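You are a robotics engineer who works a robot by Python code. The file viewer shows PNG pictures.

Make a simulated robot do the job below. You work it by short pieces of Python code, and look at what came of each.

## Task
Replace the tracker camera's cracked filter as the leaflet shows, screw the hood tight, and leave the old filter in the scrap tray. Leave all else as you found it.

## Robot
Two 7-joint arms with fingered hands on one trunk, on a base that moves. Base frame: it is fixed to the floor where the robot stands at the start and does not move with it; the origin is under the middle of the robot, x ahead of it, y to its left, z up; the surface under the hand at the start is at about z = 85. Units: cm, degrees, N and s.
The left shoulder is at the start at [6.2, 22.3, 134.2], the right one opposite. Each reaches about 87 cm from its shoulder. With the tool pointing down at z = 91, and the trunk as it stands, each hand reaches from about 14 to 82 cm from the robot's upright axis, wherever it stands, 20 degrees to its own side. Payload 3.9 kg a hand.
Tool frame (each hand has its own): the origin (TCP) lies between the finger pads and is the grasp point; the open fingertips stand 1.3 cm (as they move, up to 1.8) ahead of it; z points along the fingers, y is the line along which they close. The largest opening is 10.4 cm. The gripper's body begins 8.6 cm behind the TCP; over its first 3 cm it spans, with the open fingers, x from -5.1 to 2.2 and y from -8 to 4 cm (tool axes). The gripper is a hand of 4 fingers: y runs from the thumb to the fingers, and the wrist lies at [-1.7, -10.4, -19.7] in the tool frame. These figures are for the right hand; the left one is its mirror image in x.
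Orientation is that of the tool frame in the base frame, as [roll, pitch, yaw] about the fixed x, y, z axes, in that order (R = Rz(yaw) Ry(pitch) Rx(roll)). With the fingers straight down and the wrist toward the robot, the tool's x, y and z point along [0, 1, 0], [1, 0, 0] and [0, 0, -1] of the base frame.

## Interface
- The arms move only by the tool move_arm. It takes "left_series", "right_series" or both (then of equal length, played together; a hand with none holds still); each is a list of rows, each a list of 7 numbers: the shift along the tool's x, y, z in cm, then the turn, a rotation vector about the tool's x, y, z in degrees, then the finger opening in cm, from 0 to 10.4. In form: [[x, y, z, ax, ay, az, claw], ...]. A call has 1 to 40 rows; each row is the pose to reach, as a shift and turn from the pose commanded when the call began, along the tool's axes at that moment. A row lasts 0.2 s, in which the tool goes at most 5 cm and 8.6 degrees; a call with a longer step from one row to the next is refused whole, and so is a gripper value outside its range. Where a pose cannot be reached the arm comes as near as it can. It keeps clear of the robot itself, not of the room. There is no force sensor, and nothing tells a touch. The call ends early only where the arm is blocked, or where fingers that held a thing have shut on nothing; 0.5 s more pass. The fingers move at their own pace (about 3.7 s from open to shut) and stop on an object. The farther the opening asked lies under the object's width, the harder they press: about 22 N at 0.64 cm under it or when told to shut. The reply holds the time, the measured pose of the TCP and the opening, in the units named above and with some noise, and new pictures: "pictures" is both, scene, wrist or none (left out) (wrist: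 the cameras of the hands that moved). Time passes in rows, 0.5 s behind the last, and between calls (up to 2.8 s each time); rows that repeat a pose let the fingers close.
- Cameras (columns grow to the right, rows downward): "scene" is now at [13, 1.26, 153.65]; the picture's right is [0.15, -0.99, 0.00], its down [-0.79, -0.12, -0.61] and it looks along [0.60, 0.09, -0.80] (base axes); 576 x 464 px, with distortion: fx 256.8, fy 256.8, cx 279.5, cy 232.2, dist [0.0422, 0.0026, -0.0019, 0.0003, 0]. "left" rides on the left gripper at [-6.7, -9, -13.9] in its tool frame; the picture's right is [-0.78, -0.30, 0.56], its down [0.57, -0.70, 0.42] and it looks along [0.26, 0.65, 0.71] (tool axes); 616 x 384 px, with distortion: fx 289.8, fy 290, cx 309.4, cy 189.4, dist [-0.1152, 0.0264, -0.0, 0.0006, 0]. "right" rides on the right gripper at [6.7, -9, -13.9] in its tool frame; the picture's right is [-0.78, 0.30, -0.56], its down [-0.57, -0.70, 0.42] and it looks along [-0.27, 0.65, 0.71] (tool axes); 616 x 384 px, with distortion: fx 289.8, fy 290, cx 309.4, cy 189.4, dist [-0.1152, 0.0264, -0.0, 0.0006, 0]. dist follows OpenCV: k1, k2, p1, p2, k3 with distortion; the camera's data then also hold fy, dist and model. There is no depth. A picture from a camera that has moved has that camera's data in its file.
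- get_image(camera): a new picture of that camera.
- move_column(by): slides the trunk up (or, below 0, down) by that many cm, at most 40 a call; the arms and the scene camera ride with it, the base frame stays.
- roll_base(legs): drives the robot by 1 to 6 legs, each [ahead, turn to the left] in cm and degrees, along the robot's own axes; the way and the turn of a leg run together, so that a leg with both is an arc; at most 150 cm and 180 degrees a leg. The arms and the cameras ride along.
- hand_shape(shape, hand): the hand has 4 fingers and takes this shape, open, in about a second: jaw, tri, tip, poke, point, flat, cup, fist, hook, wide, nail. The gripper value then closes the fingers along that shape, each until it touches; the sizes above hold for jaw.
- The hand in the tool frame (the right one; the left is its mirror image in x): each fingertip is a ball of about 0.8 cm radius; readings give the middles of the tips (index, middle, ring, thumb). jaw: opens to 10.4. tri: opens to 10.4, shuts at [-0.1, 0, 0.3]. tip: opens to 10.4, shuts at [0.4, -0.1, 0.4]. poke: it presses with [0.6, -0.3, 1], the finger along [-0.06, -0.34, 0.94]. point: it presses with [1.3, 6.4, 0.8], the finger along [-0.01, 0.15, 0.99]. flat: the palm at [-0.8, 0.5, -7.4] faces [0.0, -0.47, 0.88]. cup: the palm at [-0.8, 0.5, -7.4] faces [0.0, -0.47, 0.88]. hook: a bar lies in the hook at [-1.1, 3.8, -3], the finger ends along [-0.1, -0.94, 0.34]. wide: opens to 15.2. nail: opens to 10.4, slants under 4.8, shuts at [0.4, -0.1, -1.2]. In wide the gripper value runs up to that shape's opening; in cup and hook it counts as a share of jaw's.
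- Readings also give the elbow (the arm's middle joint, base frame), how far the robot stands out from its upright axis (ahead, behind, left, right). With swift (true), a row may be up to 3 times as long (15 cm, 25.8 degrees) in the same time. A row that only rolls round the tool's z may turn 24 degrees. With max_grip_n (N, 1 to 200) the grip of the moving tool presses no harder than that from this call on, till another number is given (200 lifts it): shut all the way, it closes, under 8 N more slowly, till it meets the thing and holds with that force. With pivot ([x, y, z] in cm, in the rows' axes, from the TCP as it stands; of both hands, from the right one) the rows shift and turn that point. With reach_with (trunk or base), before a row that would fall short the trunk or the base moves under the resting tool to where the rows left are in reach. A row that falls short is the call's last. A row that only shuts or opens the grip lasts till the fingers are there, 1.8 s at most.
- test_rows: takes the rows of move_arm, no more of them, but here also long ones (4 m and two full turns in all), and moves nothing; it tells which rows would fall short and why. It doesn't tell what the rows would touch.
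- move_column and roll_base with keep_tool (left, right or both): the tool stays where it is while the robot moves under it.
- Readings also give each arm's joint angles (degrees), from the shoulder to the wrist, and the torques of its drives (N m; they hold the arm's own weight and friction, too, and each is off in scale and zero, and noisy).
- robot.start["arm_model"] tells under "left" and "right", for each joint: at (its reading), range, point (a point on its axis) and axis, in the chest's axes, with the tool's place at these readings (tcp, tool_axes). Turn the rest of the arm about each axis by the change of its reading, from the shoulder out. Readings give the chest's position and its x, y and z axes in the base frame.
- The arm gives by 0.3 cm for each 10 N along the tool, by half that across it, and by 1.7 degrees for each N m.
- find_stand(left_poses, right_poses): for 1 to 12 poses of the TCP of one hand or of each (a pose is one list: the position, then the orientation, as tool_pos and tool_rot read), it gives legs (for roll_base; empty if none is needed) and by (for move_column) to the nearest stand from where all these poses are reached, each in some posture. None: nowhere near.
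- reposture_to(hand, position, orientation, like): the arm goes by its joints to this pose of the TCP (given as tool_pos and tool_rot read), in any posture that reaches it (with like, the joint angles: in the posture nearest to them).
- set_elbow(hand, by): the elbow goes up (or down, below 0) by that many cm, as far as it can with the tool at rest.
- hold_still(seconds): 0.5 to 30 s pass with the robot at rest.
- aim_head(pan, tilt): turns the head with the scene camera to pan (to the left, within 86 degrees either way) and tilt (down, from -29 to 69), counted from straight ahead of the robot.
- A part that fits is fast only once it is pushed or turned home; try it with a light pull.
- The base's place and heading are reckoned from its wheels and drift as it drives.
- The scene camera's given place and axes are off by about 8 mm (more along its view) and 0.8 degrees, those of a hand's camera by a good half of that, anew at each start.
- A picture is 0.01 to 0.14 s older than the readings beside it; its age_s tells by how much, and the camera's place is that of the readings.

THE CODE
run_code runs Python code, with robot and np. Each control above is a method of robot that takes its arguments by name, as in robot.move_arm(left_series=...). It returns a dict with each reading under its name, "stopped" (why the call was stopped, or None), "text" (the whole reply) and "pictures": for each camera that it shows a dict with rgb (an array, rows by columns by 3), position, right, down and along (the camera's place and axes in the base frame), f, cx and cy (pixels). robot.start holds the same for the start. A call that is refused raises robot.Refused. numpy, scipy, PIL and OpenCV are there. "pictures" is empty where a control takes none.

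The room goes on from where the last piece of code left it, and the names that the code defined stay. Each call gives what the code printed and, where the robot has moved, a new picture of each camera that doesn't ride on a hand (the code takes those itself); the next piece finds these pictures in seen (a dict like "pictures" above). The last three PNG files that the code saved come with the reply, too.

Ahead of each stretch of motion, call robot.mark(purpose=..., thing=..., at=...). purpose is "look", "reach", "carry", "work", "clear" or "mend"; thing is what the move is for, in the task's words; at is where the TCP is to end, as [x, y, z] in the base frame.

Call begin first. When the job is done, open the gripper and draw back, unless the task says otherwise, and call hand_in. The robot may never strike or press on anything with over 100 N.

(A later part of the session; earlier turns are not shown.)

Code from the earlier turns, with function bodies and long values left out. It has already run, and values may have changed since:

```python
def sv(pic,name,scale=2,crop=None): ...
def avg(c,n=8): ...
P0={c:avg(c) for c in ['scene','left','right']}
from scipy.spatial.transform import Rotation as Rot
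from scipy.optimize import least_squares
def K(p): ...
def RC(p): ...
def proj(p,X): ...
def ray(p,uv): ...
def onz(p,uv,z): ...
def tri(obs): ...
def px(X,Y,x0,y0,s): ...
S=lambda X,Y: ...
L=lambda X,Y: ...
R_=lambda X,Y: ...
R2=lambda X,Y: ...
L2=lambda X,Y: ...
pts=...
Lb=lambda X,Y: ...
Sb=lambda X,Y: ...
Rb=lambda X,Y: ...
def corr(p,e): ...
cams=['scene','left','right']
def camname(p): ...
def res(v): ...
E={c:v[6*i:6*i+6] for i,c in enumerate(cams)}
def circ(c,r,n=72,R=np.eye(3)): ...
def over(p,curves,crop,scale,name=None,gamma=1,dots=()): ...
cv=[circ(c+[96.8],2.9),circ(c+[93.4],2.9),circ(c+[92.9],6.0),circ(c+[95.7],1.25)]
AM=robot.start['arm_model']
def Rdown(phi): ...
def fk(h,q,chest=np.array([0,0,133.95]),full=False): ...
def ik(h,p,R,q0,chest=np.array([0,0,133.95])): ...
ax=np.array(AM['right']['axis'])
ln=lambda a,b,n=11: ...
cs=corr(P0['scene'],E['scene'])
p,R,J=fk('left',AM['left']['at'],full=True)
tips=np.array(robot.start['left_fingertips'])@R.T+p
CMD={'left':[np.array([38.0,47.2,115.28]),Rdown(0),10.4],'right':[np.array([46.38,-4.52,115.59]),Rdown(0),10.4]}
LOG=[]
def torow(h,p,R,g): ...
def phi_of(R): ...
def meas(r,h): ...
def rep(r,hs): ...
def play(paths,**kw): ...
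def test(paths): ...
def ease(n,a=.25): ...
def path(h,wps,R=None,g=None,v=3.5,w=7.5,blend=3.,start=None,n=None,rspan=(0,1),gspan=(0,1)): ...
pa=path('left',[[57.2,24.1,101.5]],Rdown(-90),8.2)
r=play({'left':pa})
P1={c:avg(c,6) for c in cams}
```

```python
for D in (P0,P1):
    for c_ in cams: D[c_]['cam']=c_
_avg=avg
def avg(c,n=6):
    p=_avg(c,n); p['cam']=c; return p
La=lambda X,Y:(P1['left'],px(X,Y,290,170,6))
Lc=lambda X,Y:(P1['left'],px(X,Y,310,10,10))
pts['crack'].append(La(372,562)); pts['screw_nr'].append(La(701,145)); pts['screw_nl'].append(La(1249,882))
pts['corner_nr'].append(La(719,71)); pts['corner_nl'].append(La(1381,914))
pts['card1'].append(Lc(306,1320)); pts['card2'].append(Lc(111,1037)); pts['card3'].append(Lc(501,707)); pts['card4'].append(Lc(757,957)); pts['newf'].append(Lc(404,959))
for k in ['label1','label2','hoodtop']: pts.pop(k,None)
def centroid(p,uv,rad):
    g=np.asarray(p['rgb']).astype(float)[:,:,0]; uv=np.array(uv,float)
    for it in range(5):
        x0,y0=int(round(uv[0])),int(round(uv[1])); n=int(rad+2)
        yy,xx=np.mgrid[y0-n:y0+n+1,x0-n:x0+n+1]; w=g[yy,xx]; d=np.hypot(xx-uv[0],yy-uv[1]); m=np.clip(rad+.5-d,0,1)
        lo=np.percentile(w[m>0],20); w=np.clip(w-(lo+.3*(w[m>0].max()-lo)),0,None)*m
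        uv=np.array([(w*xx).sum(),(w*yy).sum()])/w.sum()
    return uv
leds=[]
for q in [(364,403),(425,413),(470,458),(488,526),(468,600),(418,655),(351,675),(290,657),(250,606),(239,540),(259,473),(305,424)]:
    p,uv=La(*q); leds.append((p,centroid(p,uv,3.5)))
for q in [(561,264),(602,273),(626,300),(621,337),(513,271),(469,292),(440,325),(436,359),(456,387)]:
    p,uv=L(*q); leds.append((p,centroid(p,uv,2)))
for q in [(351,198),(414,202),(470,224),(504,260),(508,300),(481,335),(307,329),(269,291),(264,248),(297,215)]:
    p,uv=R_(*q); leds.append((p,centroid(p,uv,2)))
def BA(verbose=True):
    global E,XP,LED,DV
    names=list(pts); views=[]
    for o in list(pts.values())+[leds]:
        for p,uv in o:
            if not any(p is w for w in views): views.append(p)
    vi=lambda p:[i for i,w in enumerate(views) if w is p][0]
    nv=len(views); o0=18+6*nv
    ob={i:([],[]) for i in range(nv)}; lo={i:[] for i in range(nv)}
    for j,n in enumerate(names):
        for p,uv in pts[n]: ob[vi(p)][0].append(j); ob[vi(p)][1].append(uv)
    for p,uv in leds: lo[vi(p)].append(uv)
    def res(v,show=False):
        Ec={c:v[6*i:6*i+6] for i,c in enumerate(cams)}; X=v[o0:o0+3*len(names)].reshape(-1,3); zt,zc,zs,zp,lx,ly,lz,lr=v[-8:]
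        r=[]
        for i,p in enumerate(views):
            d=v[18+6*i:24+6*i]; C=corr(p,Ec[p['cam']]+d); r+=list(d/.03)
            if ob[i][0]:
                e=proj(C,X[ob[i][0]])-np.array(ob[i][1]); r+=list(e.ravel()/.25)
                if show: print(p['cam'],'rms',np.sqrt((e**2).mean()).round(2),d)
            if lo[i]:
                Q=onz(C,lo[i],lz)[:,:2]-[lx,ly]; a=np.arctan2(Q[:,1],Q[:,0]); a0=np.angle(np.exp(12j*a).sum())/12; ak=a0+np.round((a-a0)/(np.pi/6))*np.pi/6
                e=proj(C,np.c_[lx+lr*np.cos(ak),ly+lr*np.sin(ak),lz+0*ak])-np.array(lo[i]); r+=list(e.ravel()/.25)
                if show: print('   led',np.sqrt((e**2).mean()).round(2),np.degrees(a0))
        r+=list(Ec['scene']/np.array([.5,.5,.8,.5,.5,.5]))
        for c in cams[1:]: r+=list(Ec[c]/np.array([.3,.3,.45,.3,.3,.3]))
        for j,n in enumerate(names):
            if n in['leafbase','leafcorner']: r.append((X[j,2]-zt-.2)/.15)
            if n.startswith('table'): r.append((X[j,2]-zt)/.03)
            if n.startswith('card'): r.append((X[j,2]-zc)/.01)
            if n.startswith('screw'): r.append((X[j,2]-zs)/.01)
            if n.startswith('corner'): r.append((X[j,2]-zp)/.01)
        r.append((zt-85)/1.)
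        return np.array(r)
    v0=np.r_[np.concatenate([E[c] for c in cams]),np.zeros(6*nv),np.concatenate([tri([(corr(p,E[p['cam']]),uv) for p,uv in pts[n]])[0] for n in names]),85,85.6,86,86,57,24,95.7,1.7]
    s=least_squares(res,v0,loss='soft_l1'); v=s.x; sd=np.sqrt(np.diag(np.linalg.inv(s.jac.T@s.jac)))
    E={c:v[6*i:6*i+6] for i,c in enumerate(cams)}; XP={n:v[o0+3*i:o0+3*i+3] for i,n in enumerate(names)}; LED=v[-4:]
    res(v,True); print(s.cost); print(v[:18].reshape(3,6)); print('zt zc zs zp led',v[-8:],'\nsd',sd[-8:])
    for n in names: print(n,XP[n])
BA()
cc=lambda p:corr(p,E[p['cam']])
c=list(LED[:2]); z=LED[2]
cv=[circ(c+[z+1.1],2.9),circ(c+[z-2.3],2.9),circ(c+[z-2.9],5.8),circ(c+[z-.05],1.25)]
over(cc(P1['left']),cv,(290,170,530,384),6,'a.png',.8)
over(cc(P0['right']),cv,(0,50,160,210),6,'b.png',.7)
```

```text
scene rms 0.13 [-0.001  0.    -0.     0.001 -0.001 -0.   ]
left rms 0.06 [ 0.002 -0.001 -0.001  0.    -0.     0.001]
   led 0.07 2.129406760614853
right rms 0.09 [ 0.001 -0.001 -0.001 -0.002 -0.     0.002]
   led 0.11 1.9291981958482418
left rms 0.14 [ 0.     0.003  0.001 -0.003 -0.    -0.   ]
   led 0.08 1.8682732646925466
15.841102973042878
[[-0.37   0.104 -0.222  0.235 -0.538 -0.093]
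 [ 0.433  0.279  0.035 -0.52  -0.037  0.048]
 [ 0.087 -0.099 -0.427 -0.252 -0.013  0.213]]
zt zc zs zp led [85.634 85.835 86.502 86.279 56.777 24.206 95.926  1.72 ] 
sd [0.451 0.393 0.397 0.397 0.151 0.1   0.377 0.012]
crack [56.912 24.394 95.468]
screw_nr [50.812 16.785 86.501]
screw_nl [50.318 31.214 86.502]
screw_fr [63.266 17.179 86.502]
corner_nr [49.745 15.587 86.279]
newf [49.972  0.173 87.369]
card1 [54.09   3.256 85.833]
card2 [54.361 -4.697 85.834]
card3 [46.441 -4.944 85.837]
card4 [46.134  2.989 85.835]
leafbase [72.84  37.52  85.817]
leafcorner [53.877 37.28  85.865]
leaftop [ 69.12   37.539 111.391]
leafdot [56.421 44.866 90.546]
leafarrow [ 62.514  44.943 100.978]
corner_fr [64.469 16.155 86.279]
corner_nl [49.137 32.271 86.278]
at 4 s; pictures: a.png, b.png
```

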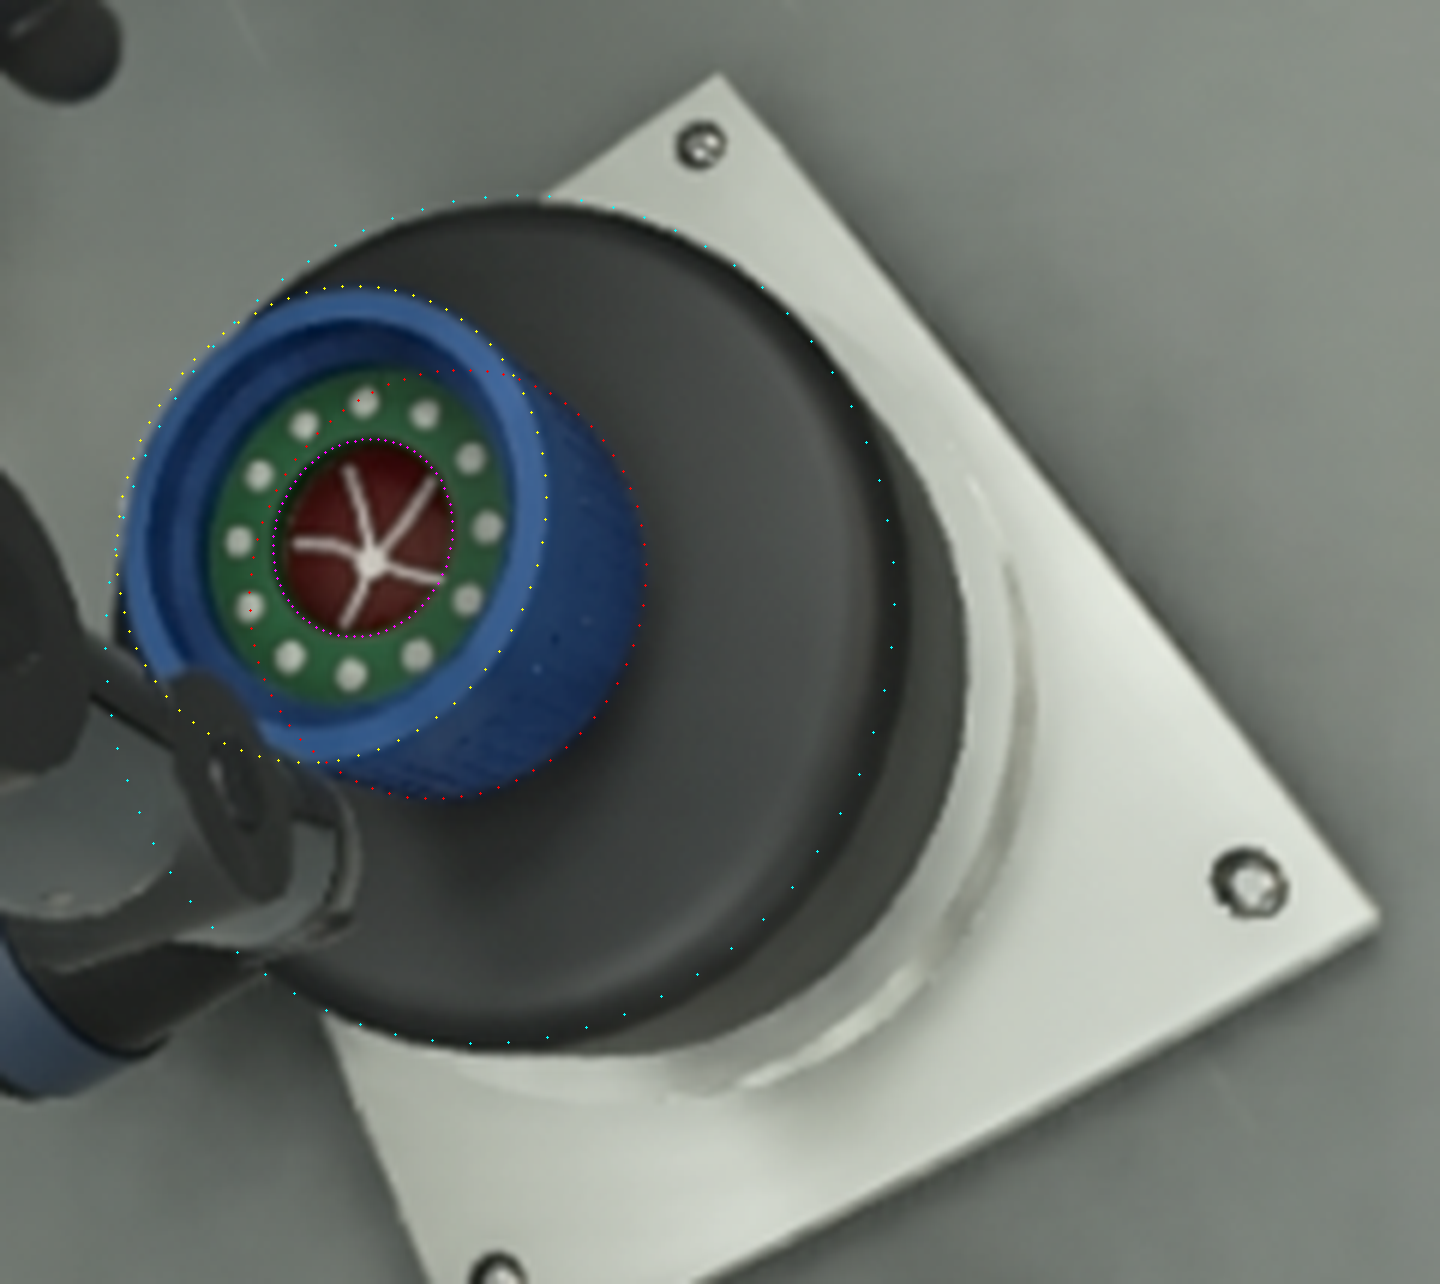

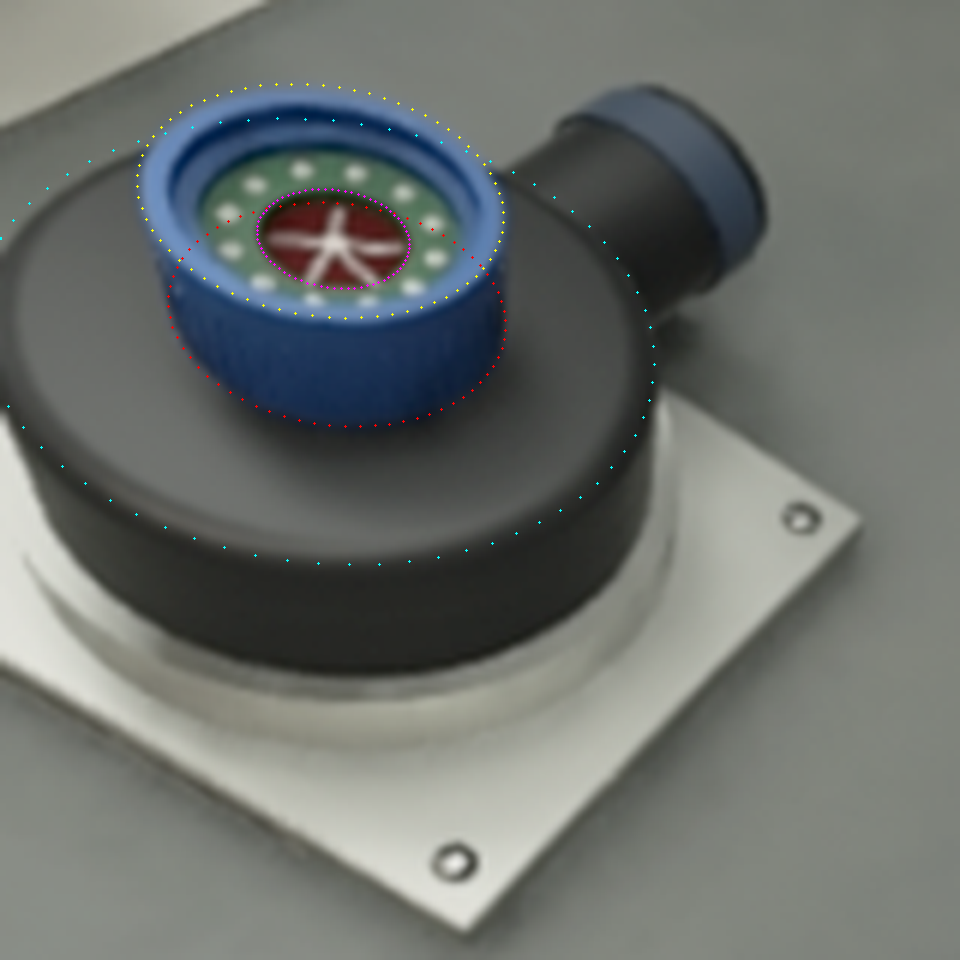

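```python
AX=np.array([56.8,24.2])
CAMT={'left':np.array([-6.74,-8.99,-13.94]),'right':np.array([6.74,-8.99,-13.94])}
Ml=Rdown(0).T@RC(P0['left']); Mr=Rdown(0).T@RC(P0['right']); Fm=np.diag([-1,1,1.])
u,_,vt=np.linalg.svd(Ml+Fm@Mr@Fm); CAMR={'left':u@vt}; CAMR['right']=Fm@CAMR['left']@Fm
def tcp_of(p):
    R=RC(p)@CAMR[p['cam']].T; return p['position']-R@CAMT[p['cam']],R
def snap(n=5):
    D={c:avg(c,n) for c in cams}
    for h in ['left','right']:
        p,R=tcp_of(D[h]); print(h,'tcp by camera',p,'err',p-CMD[h][0],np.degrees(Rot.from_matrix(R@CMD[h][1].T).as_rotvec()))
    return D
robot.mark(purpose='reach',thing='hood',at=[56.8,24.25,95.6])
pa=path('left',[[56.78,24.22,95.55]],g=7.4,v=1.8)
pa+=[(pa[-1][0],pa[-1][1],4.5)]
r=play({'left':pa})
P2=snap()
over(cc(P2['left']),cv,(0,0,616,384),2.5,'a.png',.7)
over(cc(P2['right']),cv,(0,20,160,210),6,'b.png',.7)
```

```text
t 7.0 stopped None chest [-0.0, -0.03, 133.95]
  left [56.77 24.08 95.6 ] err [-0.01 -0.14  0.05] rot err [-0.1  0.  -0.1] w 4.81
   tips [[-1.06, 3.05, 0.37], [1.05, 3.22, 0.35], [3.01, -0.68, -5.91], [0.02, -3.4, 0.34]]
   q [28.3, 39.0, -18.5, 82.4, 80.2, -86.6, -70.5] tq [15.15, 7.94, 7.34, 6.34, -0.33, 0.45, 0.07]
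left tcp by camera [56.75 24.01 95.63] err [-0.03 -0.21  0.08] [-0.052 -0.013  0.111]
right tcp by camera [ 46.352  -4.542 115.587] err [-0.028 -0.022 -0.003] [-0.046 -0.009 -0.003]
at 7 s; pictures: scene, a.png, b.png
```

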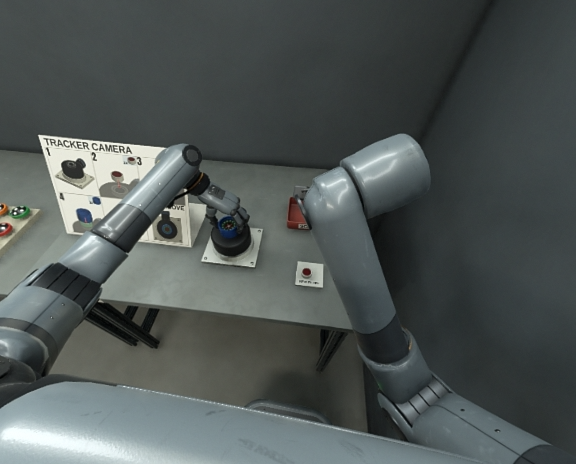

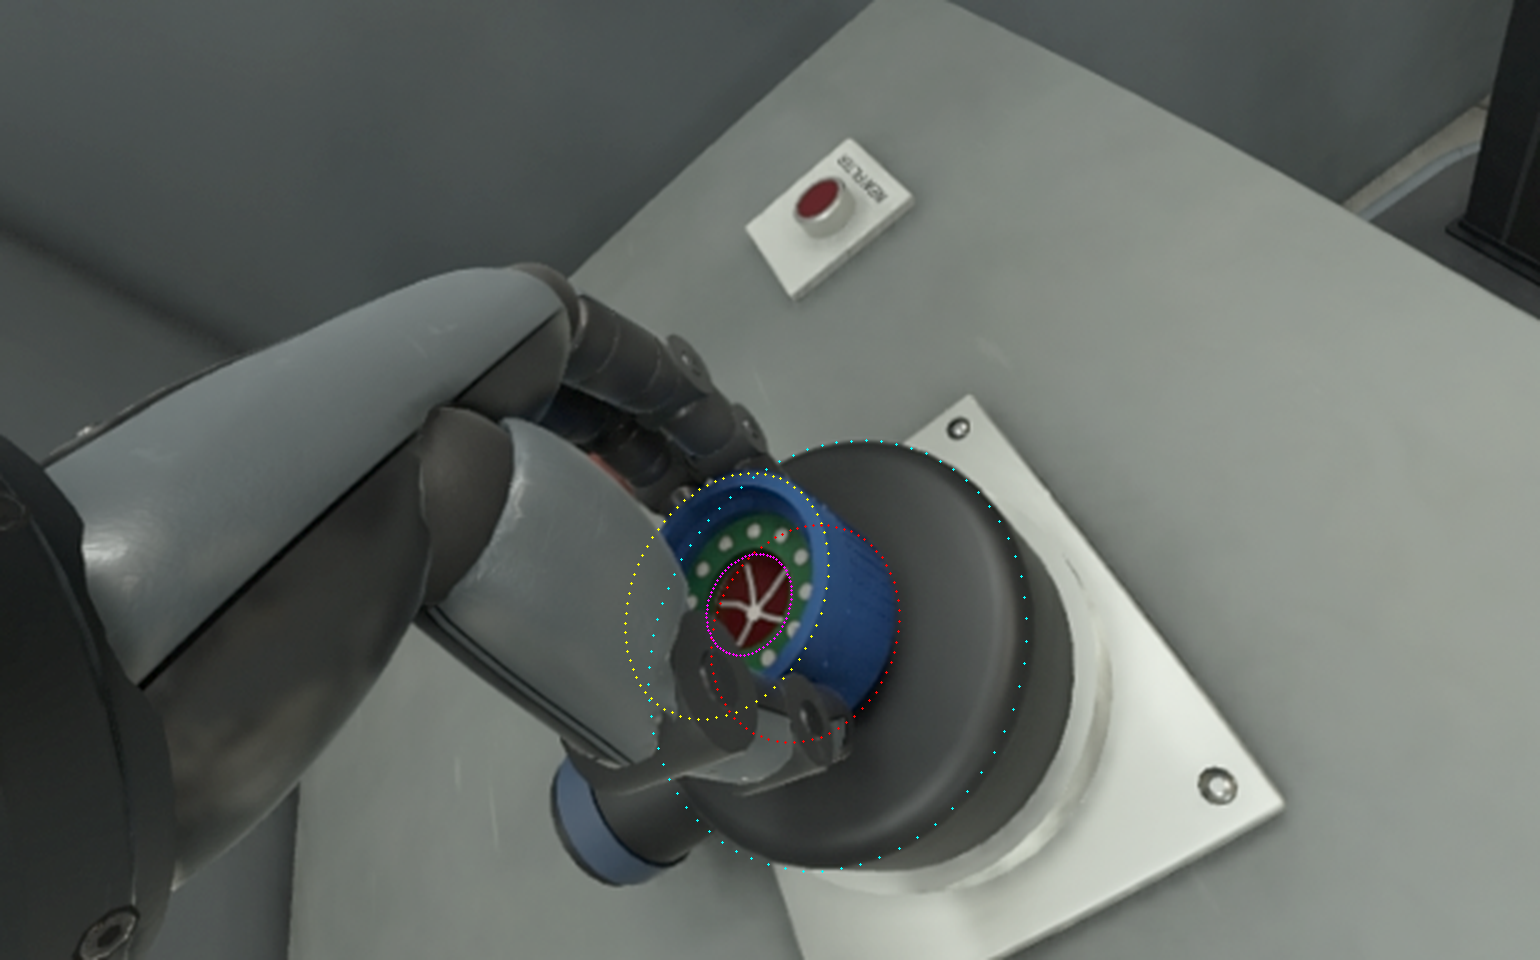

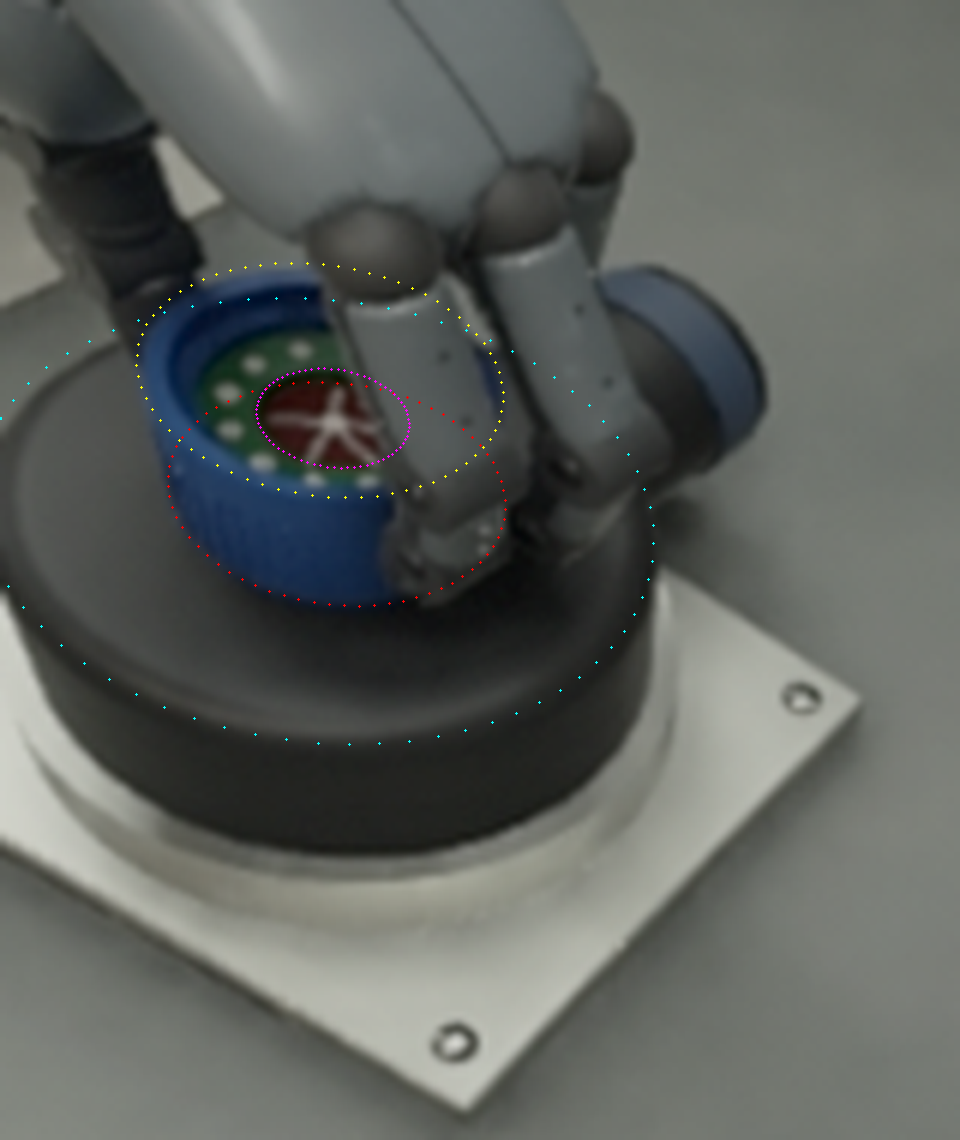

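```python
def roll(h,dphi,g=None,w=20,dz=0,dxy=(0,0),start=None,n=None):
    p0,R0,g0=start or CMD[h]; g=g0 if g is None else g; n=n or max(1,int(np.ceil(abs(dphi)/w*1.23)))
    return [(p0+s*np.array([dxy[0],dxy[1],dz]),Rot.from_euler('z',dphi*s,degrees=True).as_matrix()@R0,g) for s in ease(n)]
robot.mark(purpose='work',thing='hood',at=[56.8,24.2,95.6])
r=play({'left':[(CMD['left'][0],CMD['left'][1],3.6)]+roll('left',25,g=3.6,w=8)})
P3=snap()
over(cc(P2['left']),[],(240,150,530,384),5,'a.png',.6)
over(cc(P3['left']),[],(240,150,530,384),5,'b.png',.6,dots=[XP[k] for k in ['screw_nl','screw_nr','screw_fr','crack']])
over(cc(P3['right']),cv,(0,20,160,210),6,'c.png',.7,dots=[XP[k] for k in ['screw_nl','screw_nr','screw_fr']])
```

```text
t 8.5 stopped None chest [-0.03, -0.14, 133.96]
  left [56.82 24.1  95.54] err [ 0.04 -0.12 -0.01] rot err [-0.272 -0.126 -0.3  ] w 4.56
   tips [[-1.06, 3.05, 0.37], [1.05, 3.22, 0.35], [3.01, -0.5, -6.49], [0.09, -3.38, 0.28]]
   q [18.6, 39.1, -14.9, 94.4, 69.6, -74.4, -46.0] tq [13.77, 9.58, 8.4, 6.2, -1.33, 0.96, 0.03]
left tcp by camera [56.752 24.09  95.628] err [-0.028 -0.13   0.078] [-0.331 -0.042 -0.173]
right tcp by camera [ 46.434  -4.508 115.71 ] err [0.054 0.012 0.12 ] [0.042 0.032 0.013]
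at 8 s; pictures: scene, a.png, b.png, c.png
```

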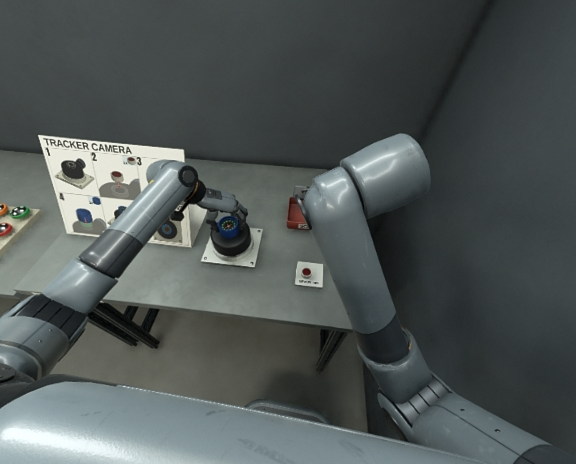

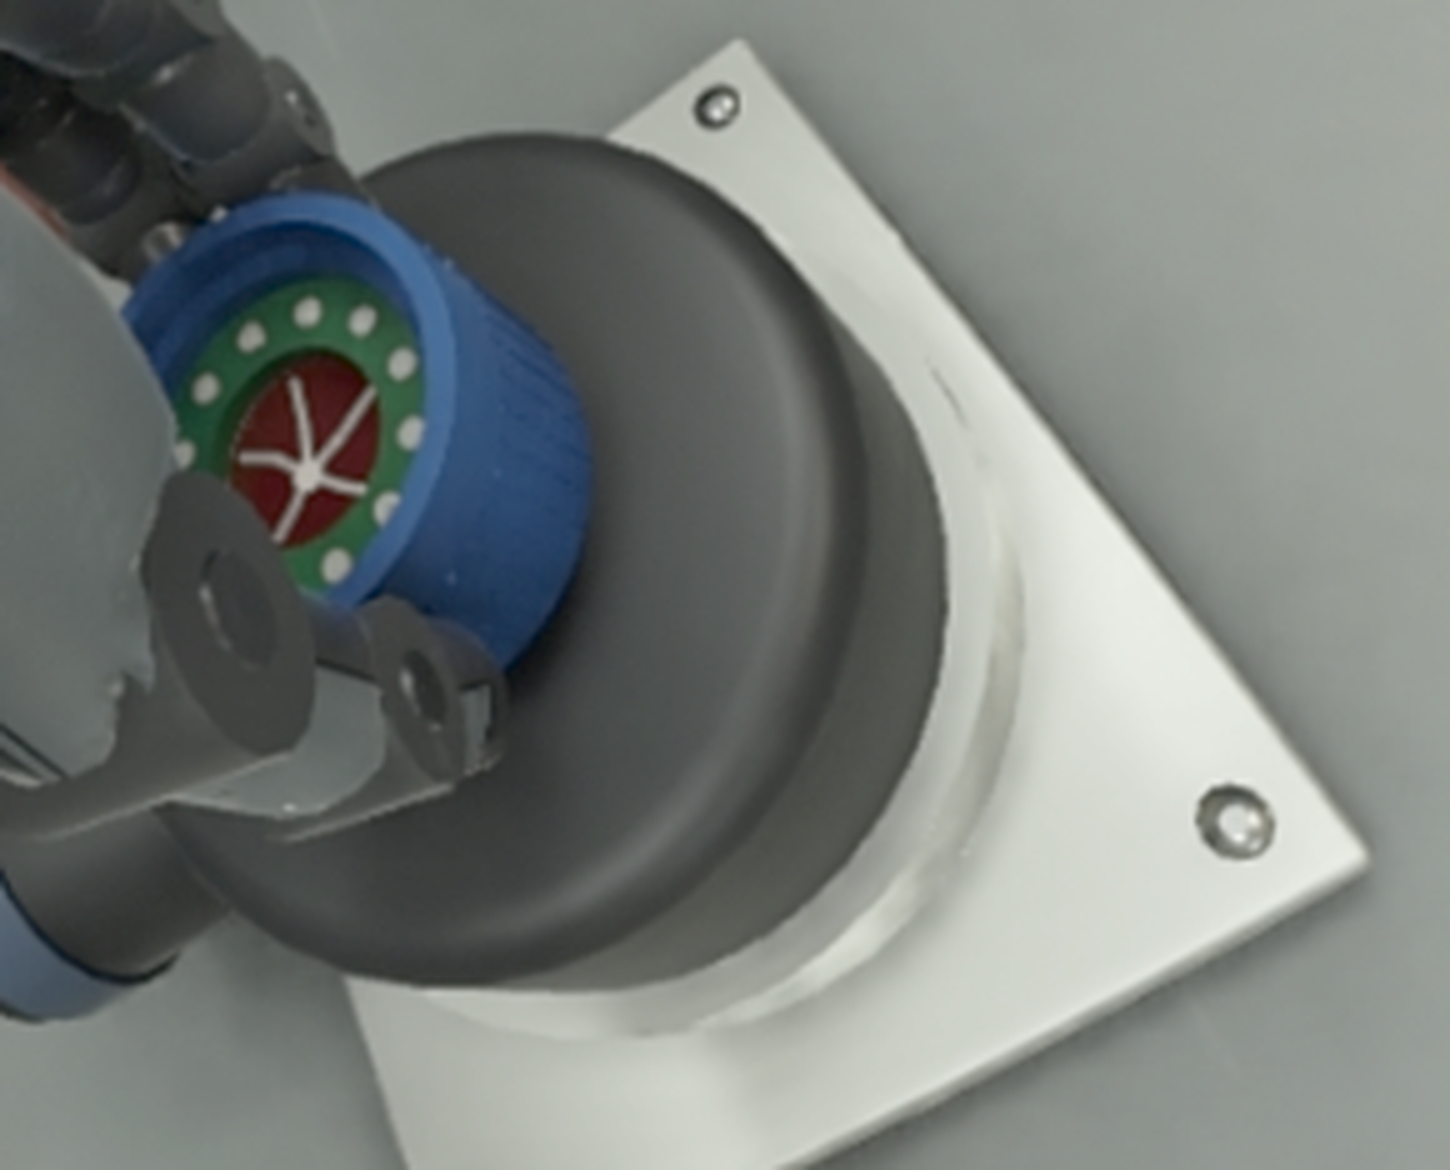

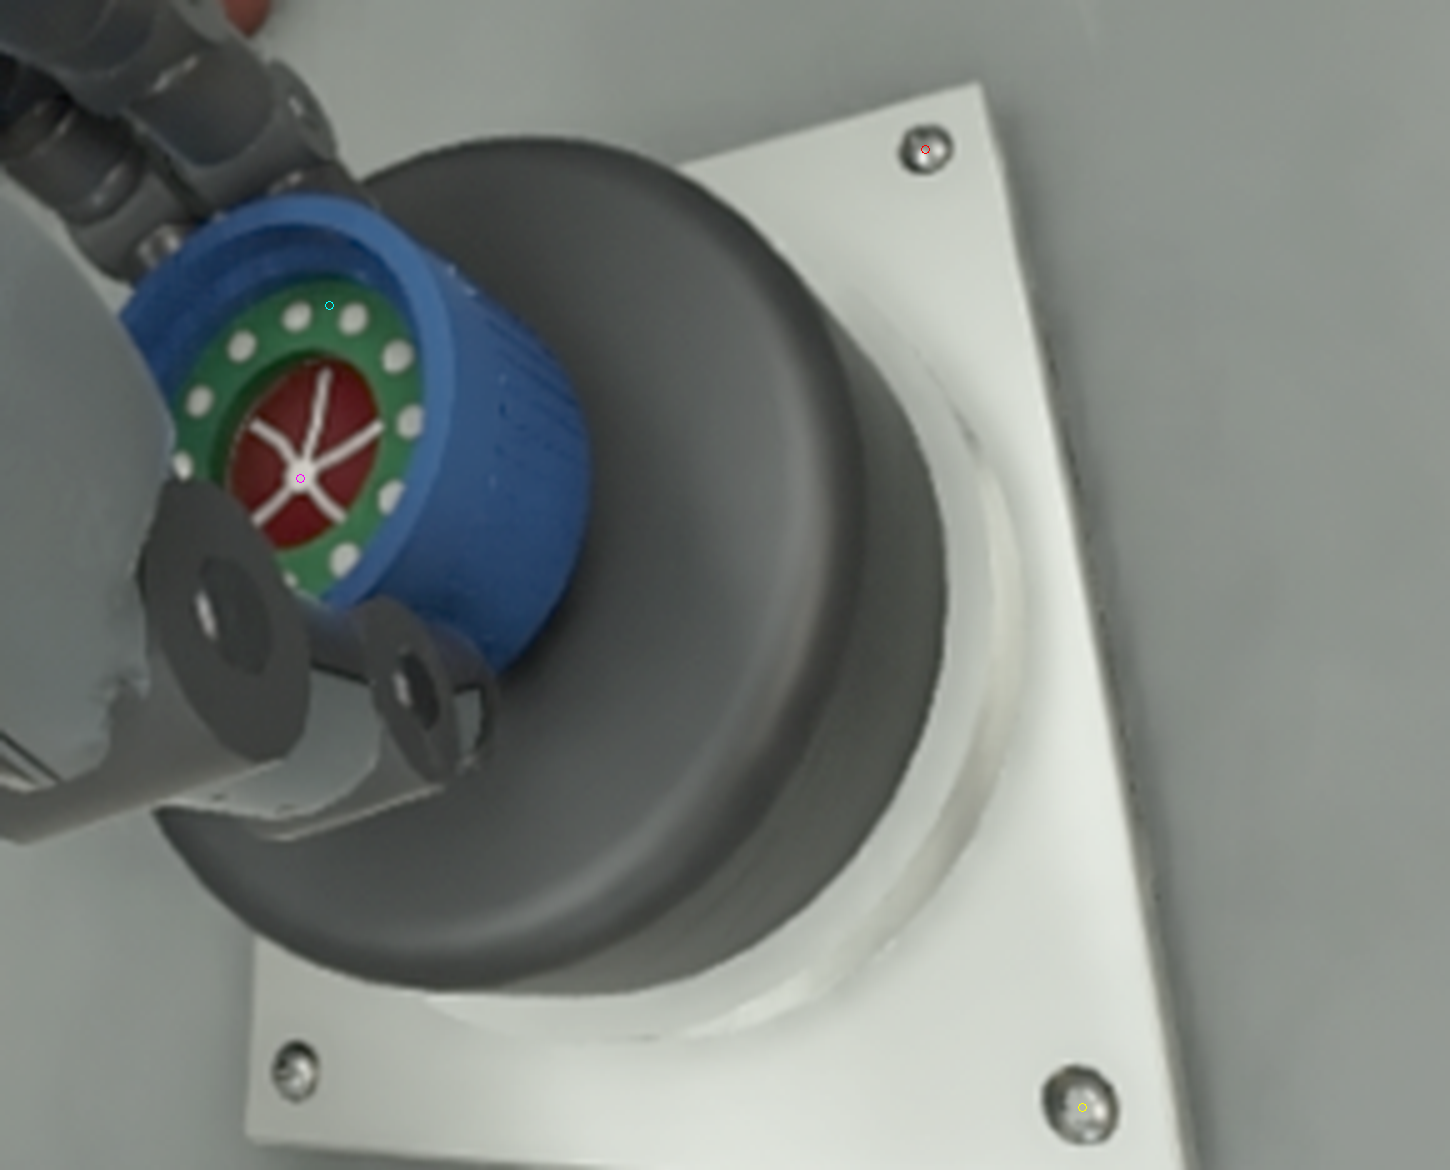

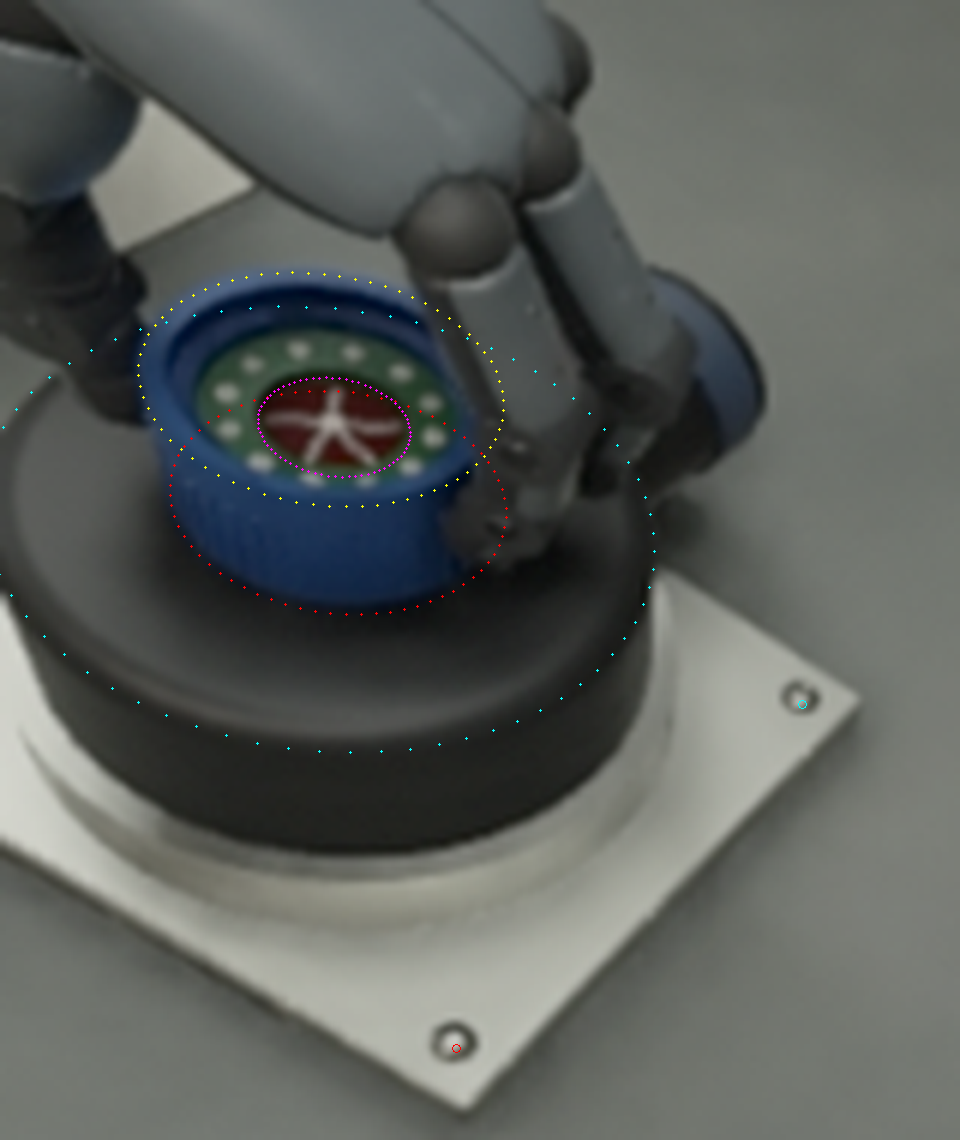

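```python
pa=roll('left',165,w=20,dz=0.1)
test({'left':pa})
try:
    r=play({'left':pa})
except robot.Refused as e:
    print('refused',e)
    r=play({'left':roll('left',165,w=20)})
P4=snap()
over(cc(P4['left']),cv,(240,130,530,384),5,'a.png',.6,dots=[XP[k] for k in ['screw_nl','screw_nr','screw_fr','crack']])
over(cc(P4['left']),[],(0,0,616,384),2.5,'b.png',.8)
over(cc(P4['right']),cv,(0,20,160,210),6,'c.png',.7,dots=[XP[k] for k in ['screw_nl','screw_nr','screw_fr']])
```

```text
every row is in reach
left fingertips at the last pose, as now bent (base frame): [[57.2, 27.5, 95.3], [55.2, 27.2, 95.3], [53.9, 23.2, 102.1], [57.3, 20.9, 95.4]]
t 11.2 stopped None chest [0.22, -0.05, 134.09]
  left [57.22 24.31 95.58] err [ 0.44  0.09 -0.07] rot err [ 0.15  -0.278 -0.2  ] w 4.46
   tips [[-1.07, 3.04, 0.42], [1.08, 3.12, 0.44], [3.01, -0.5, -6.49], [-0.1, -3.46, 0.35]]
   q [28.5, 1.6, -14.2, 72.7, -24.9, -114.8, 111.2] tq [12.54, 0.34, 1.92, 6.58, -1.23, -2.26, -0.11]
left tcp by camera [57.162 24.35  95.698] err [0.382 0.13  0.048] [ 0.191 -0.334 -0.215]
right tcp by camera [ 46.608  -4.515 115.558] err [ 0.228  0.005 -0.032] [-0.012  0.085 -0.014]
at 11 s; pictures: scene, a.png, b.png, c.png
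```

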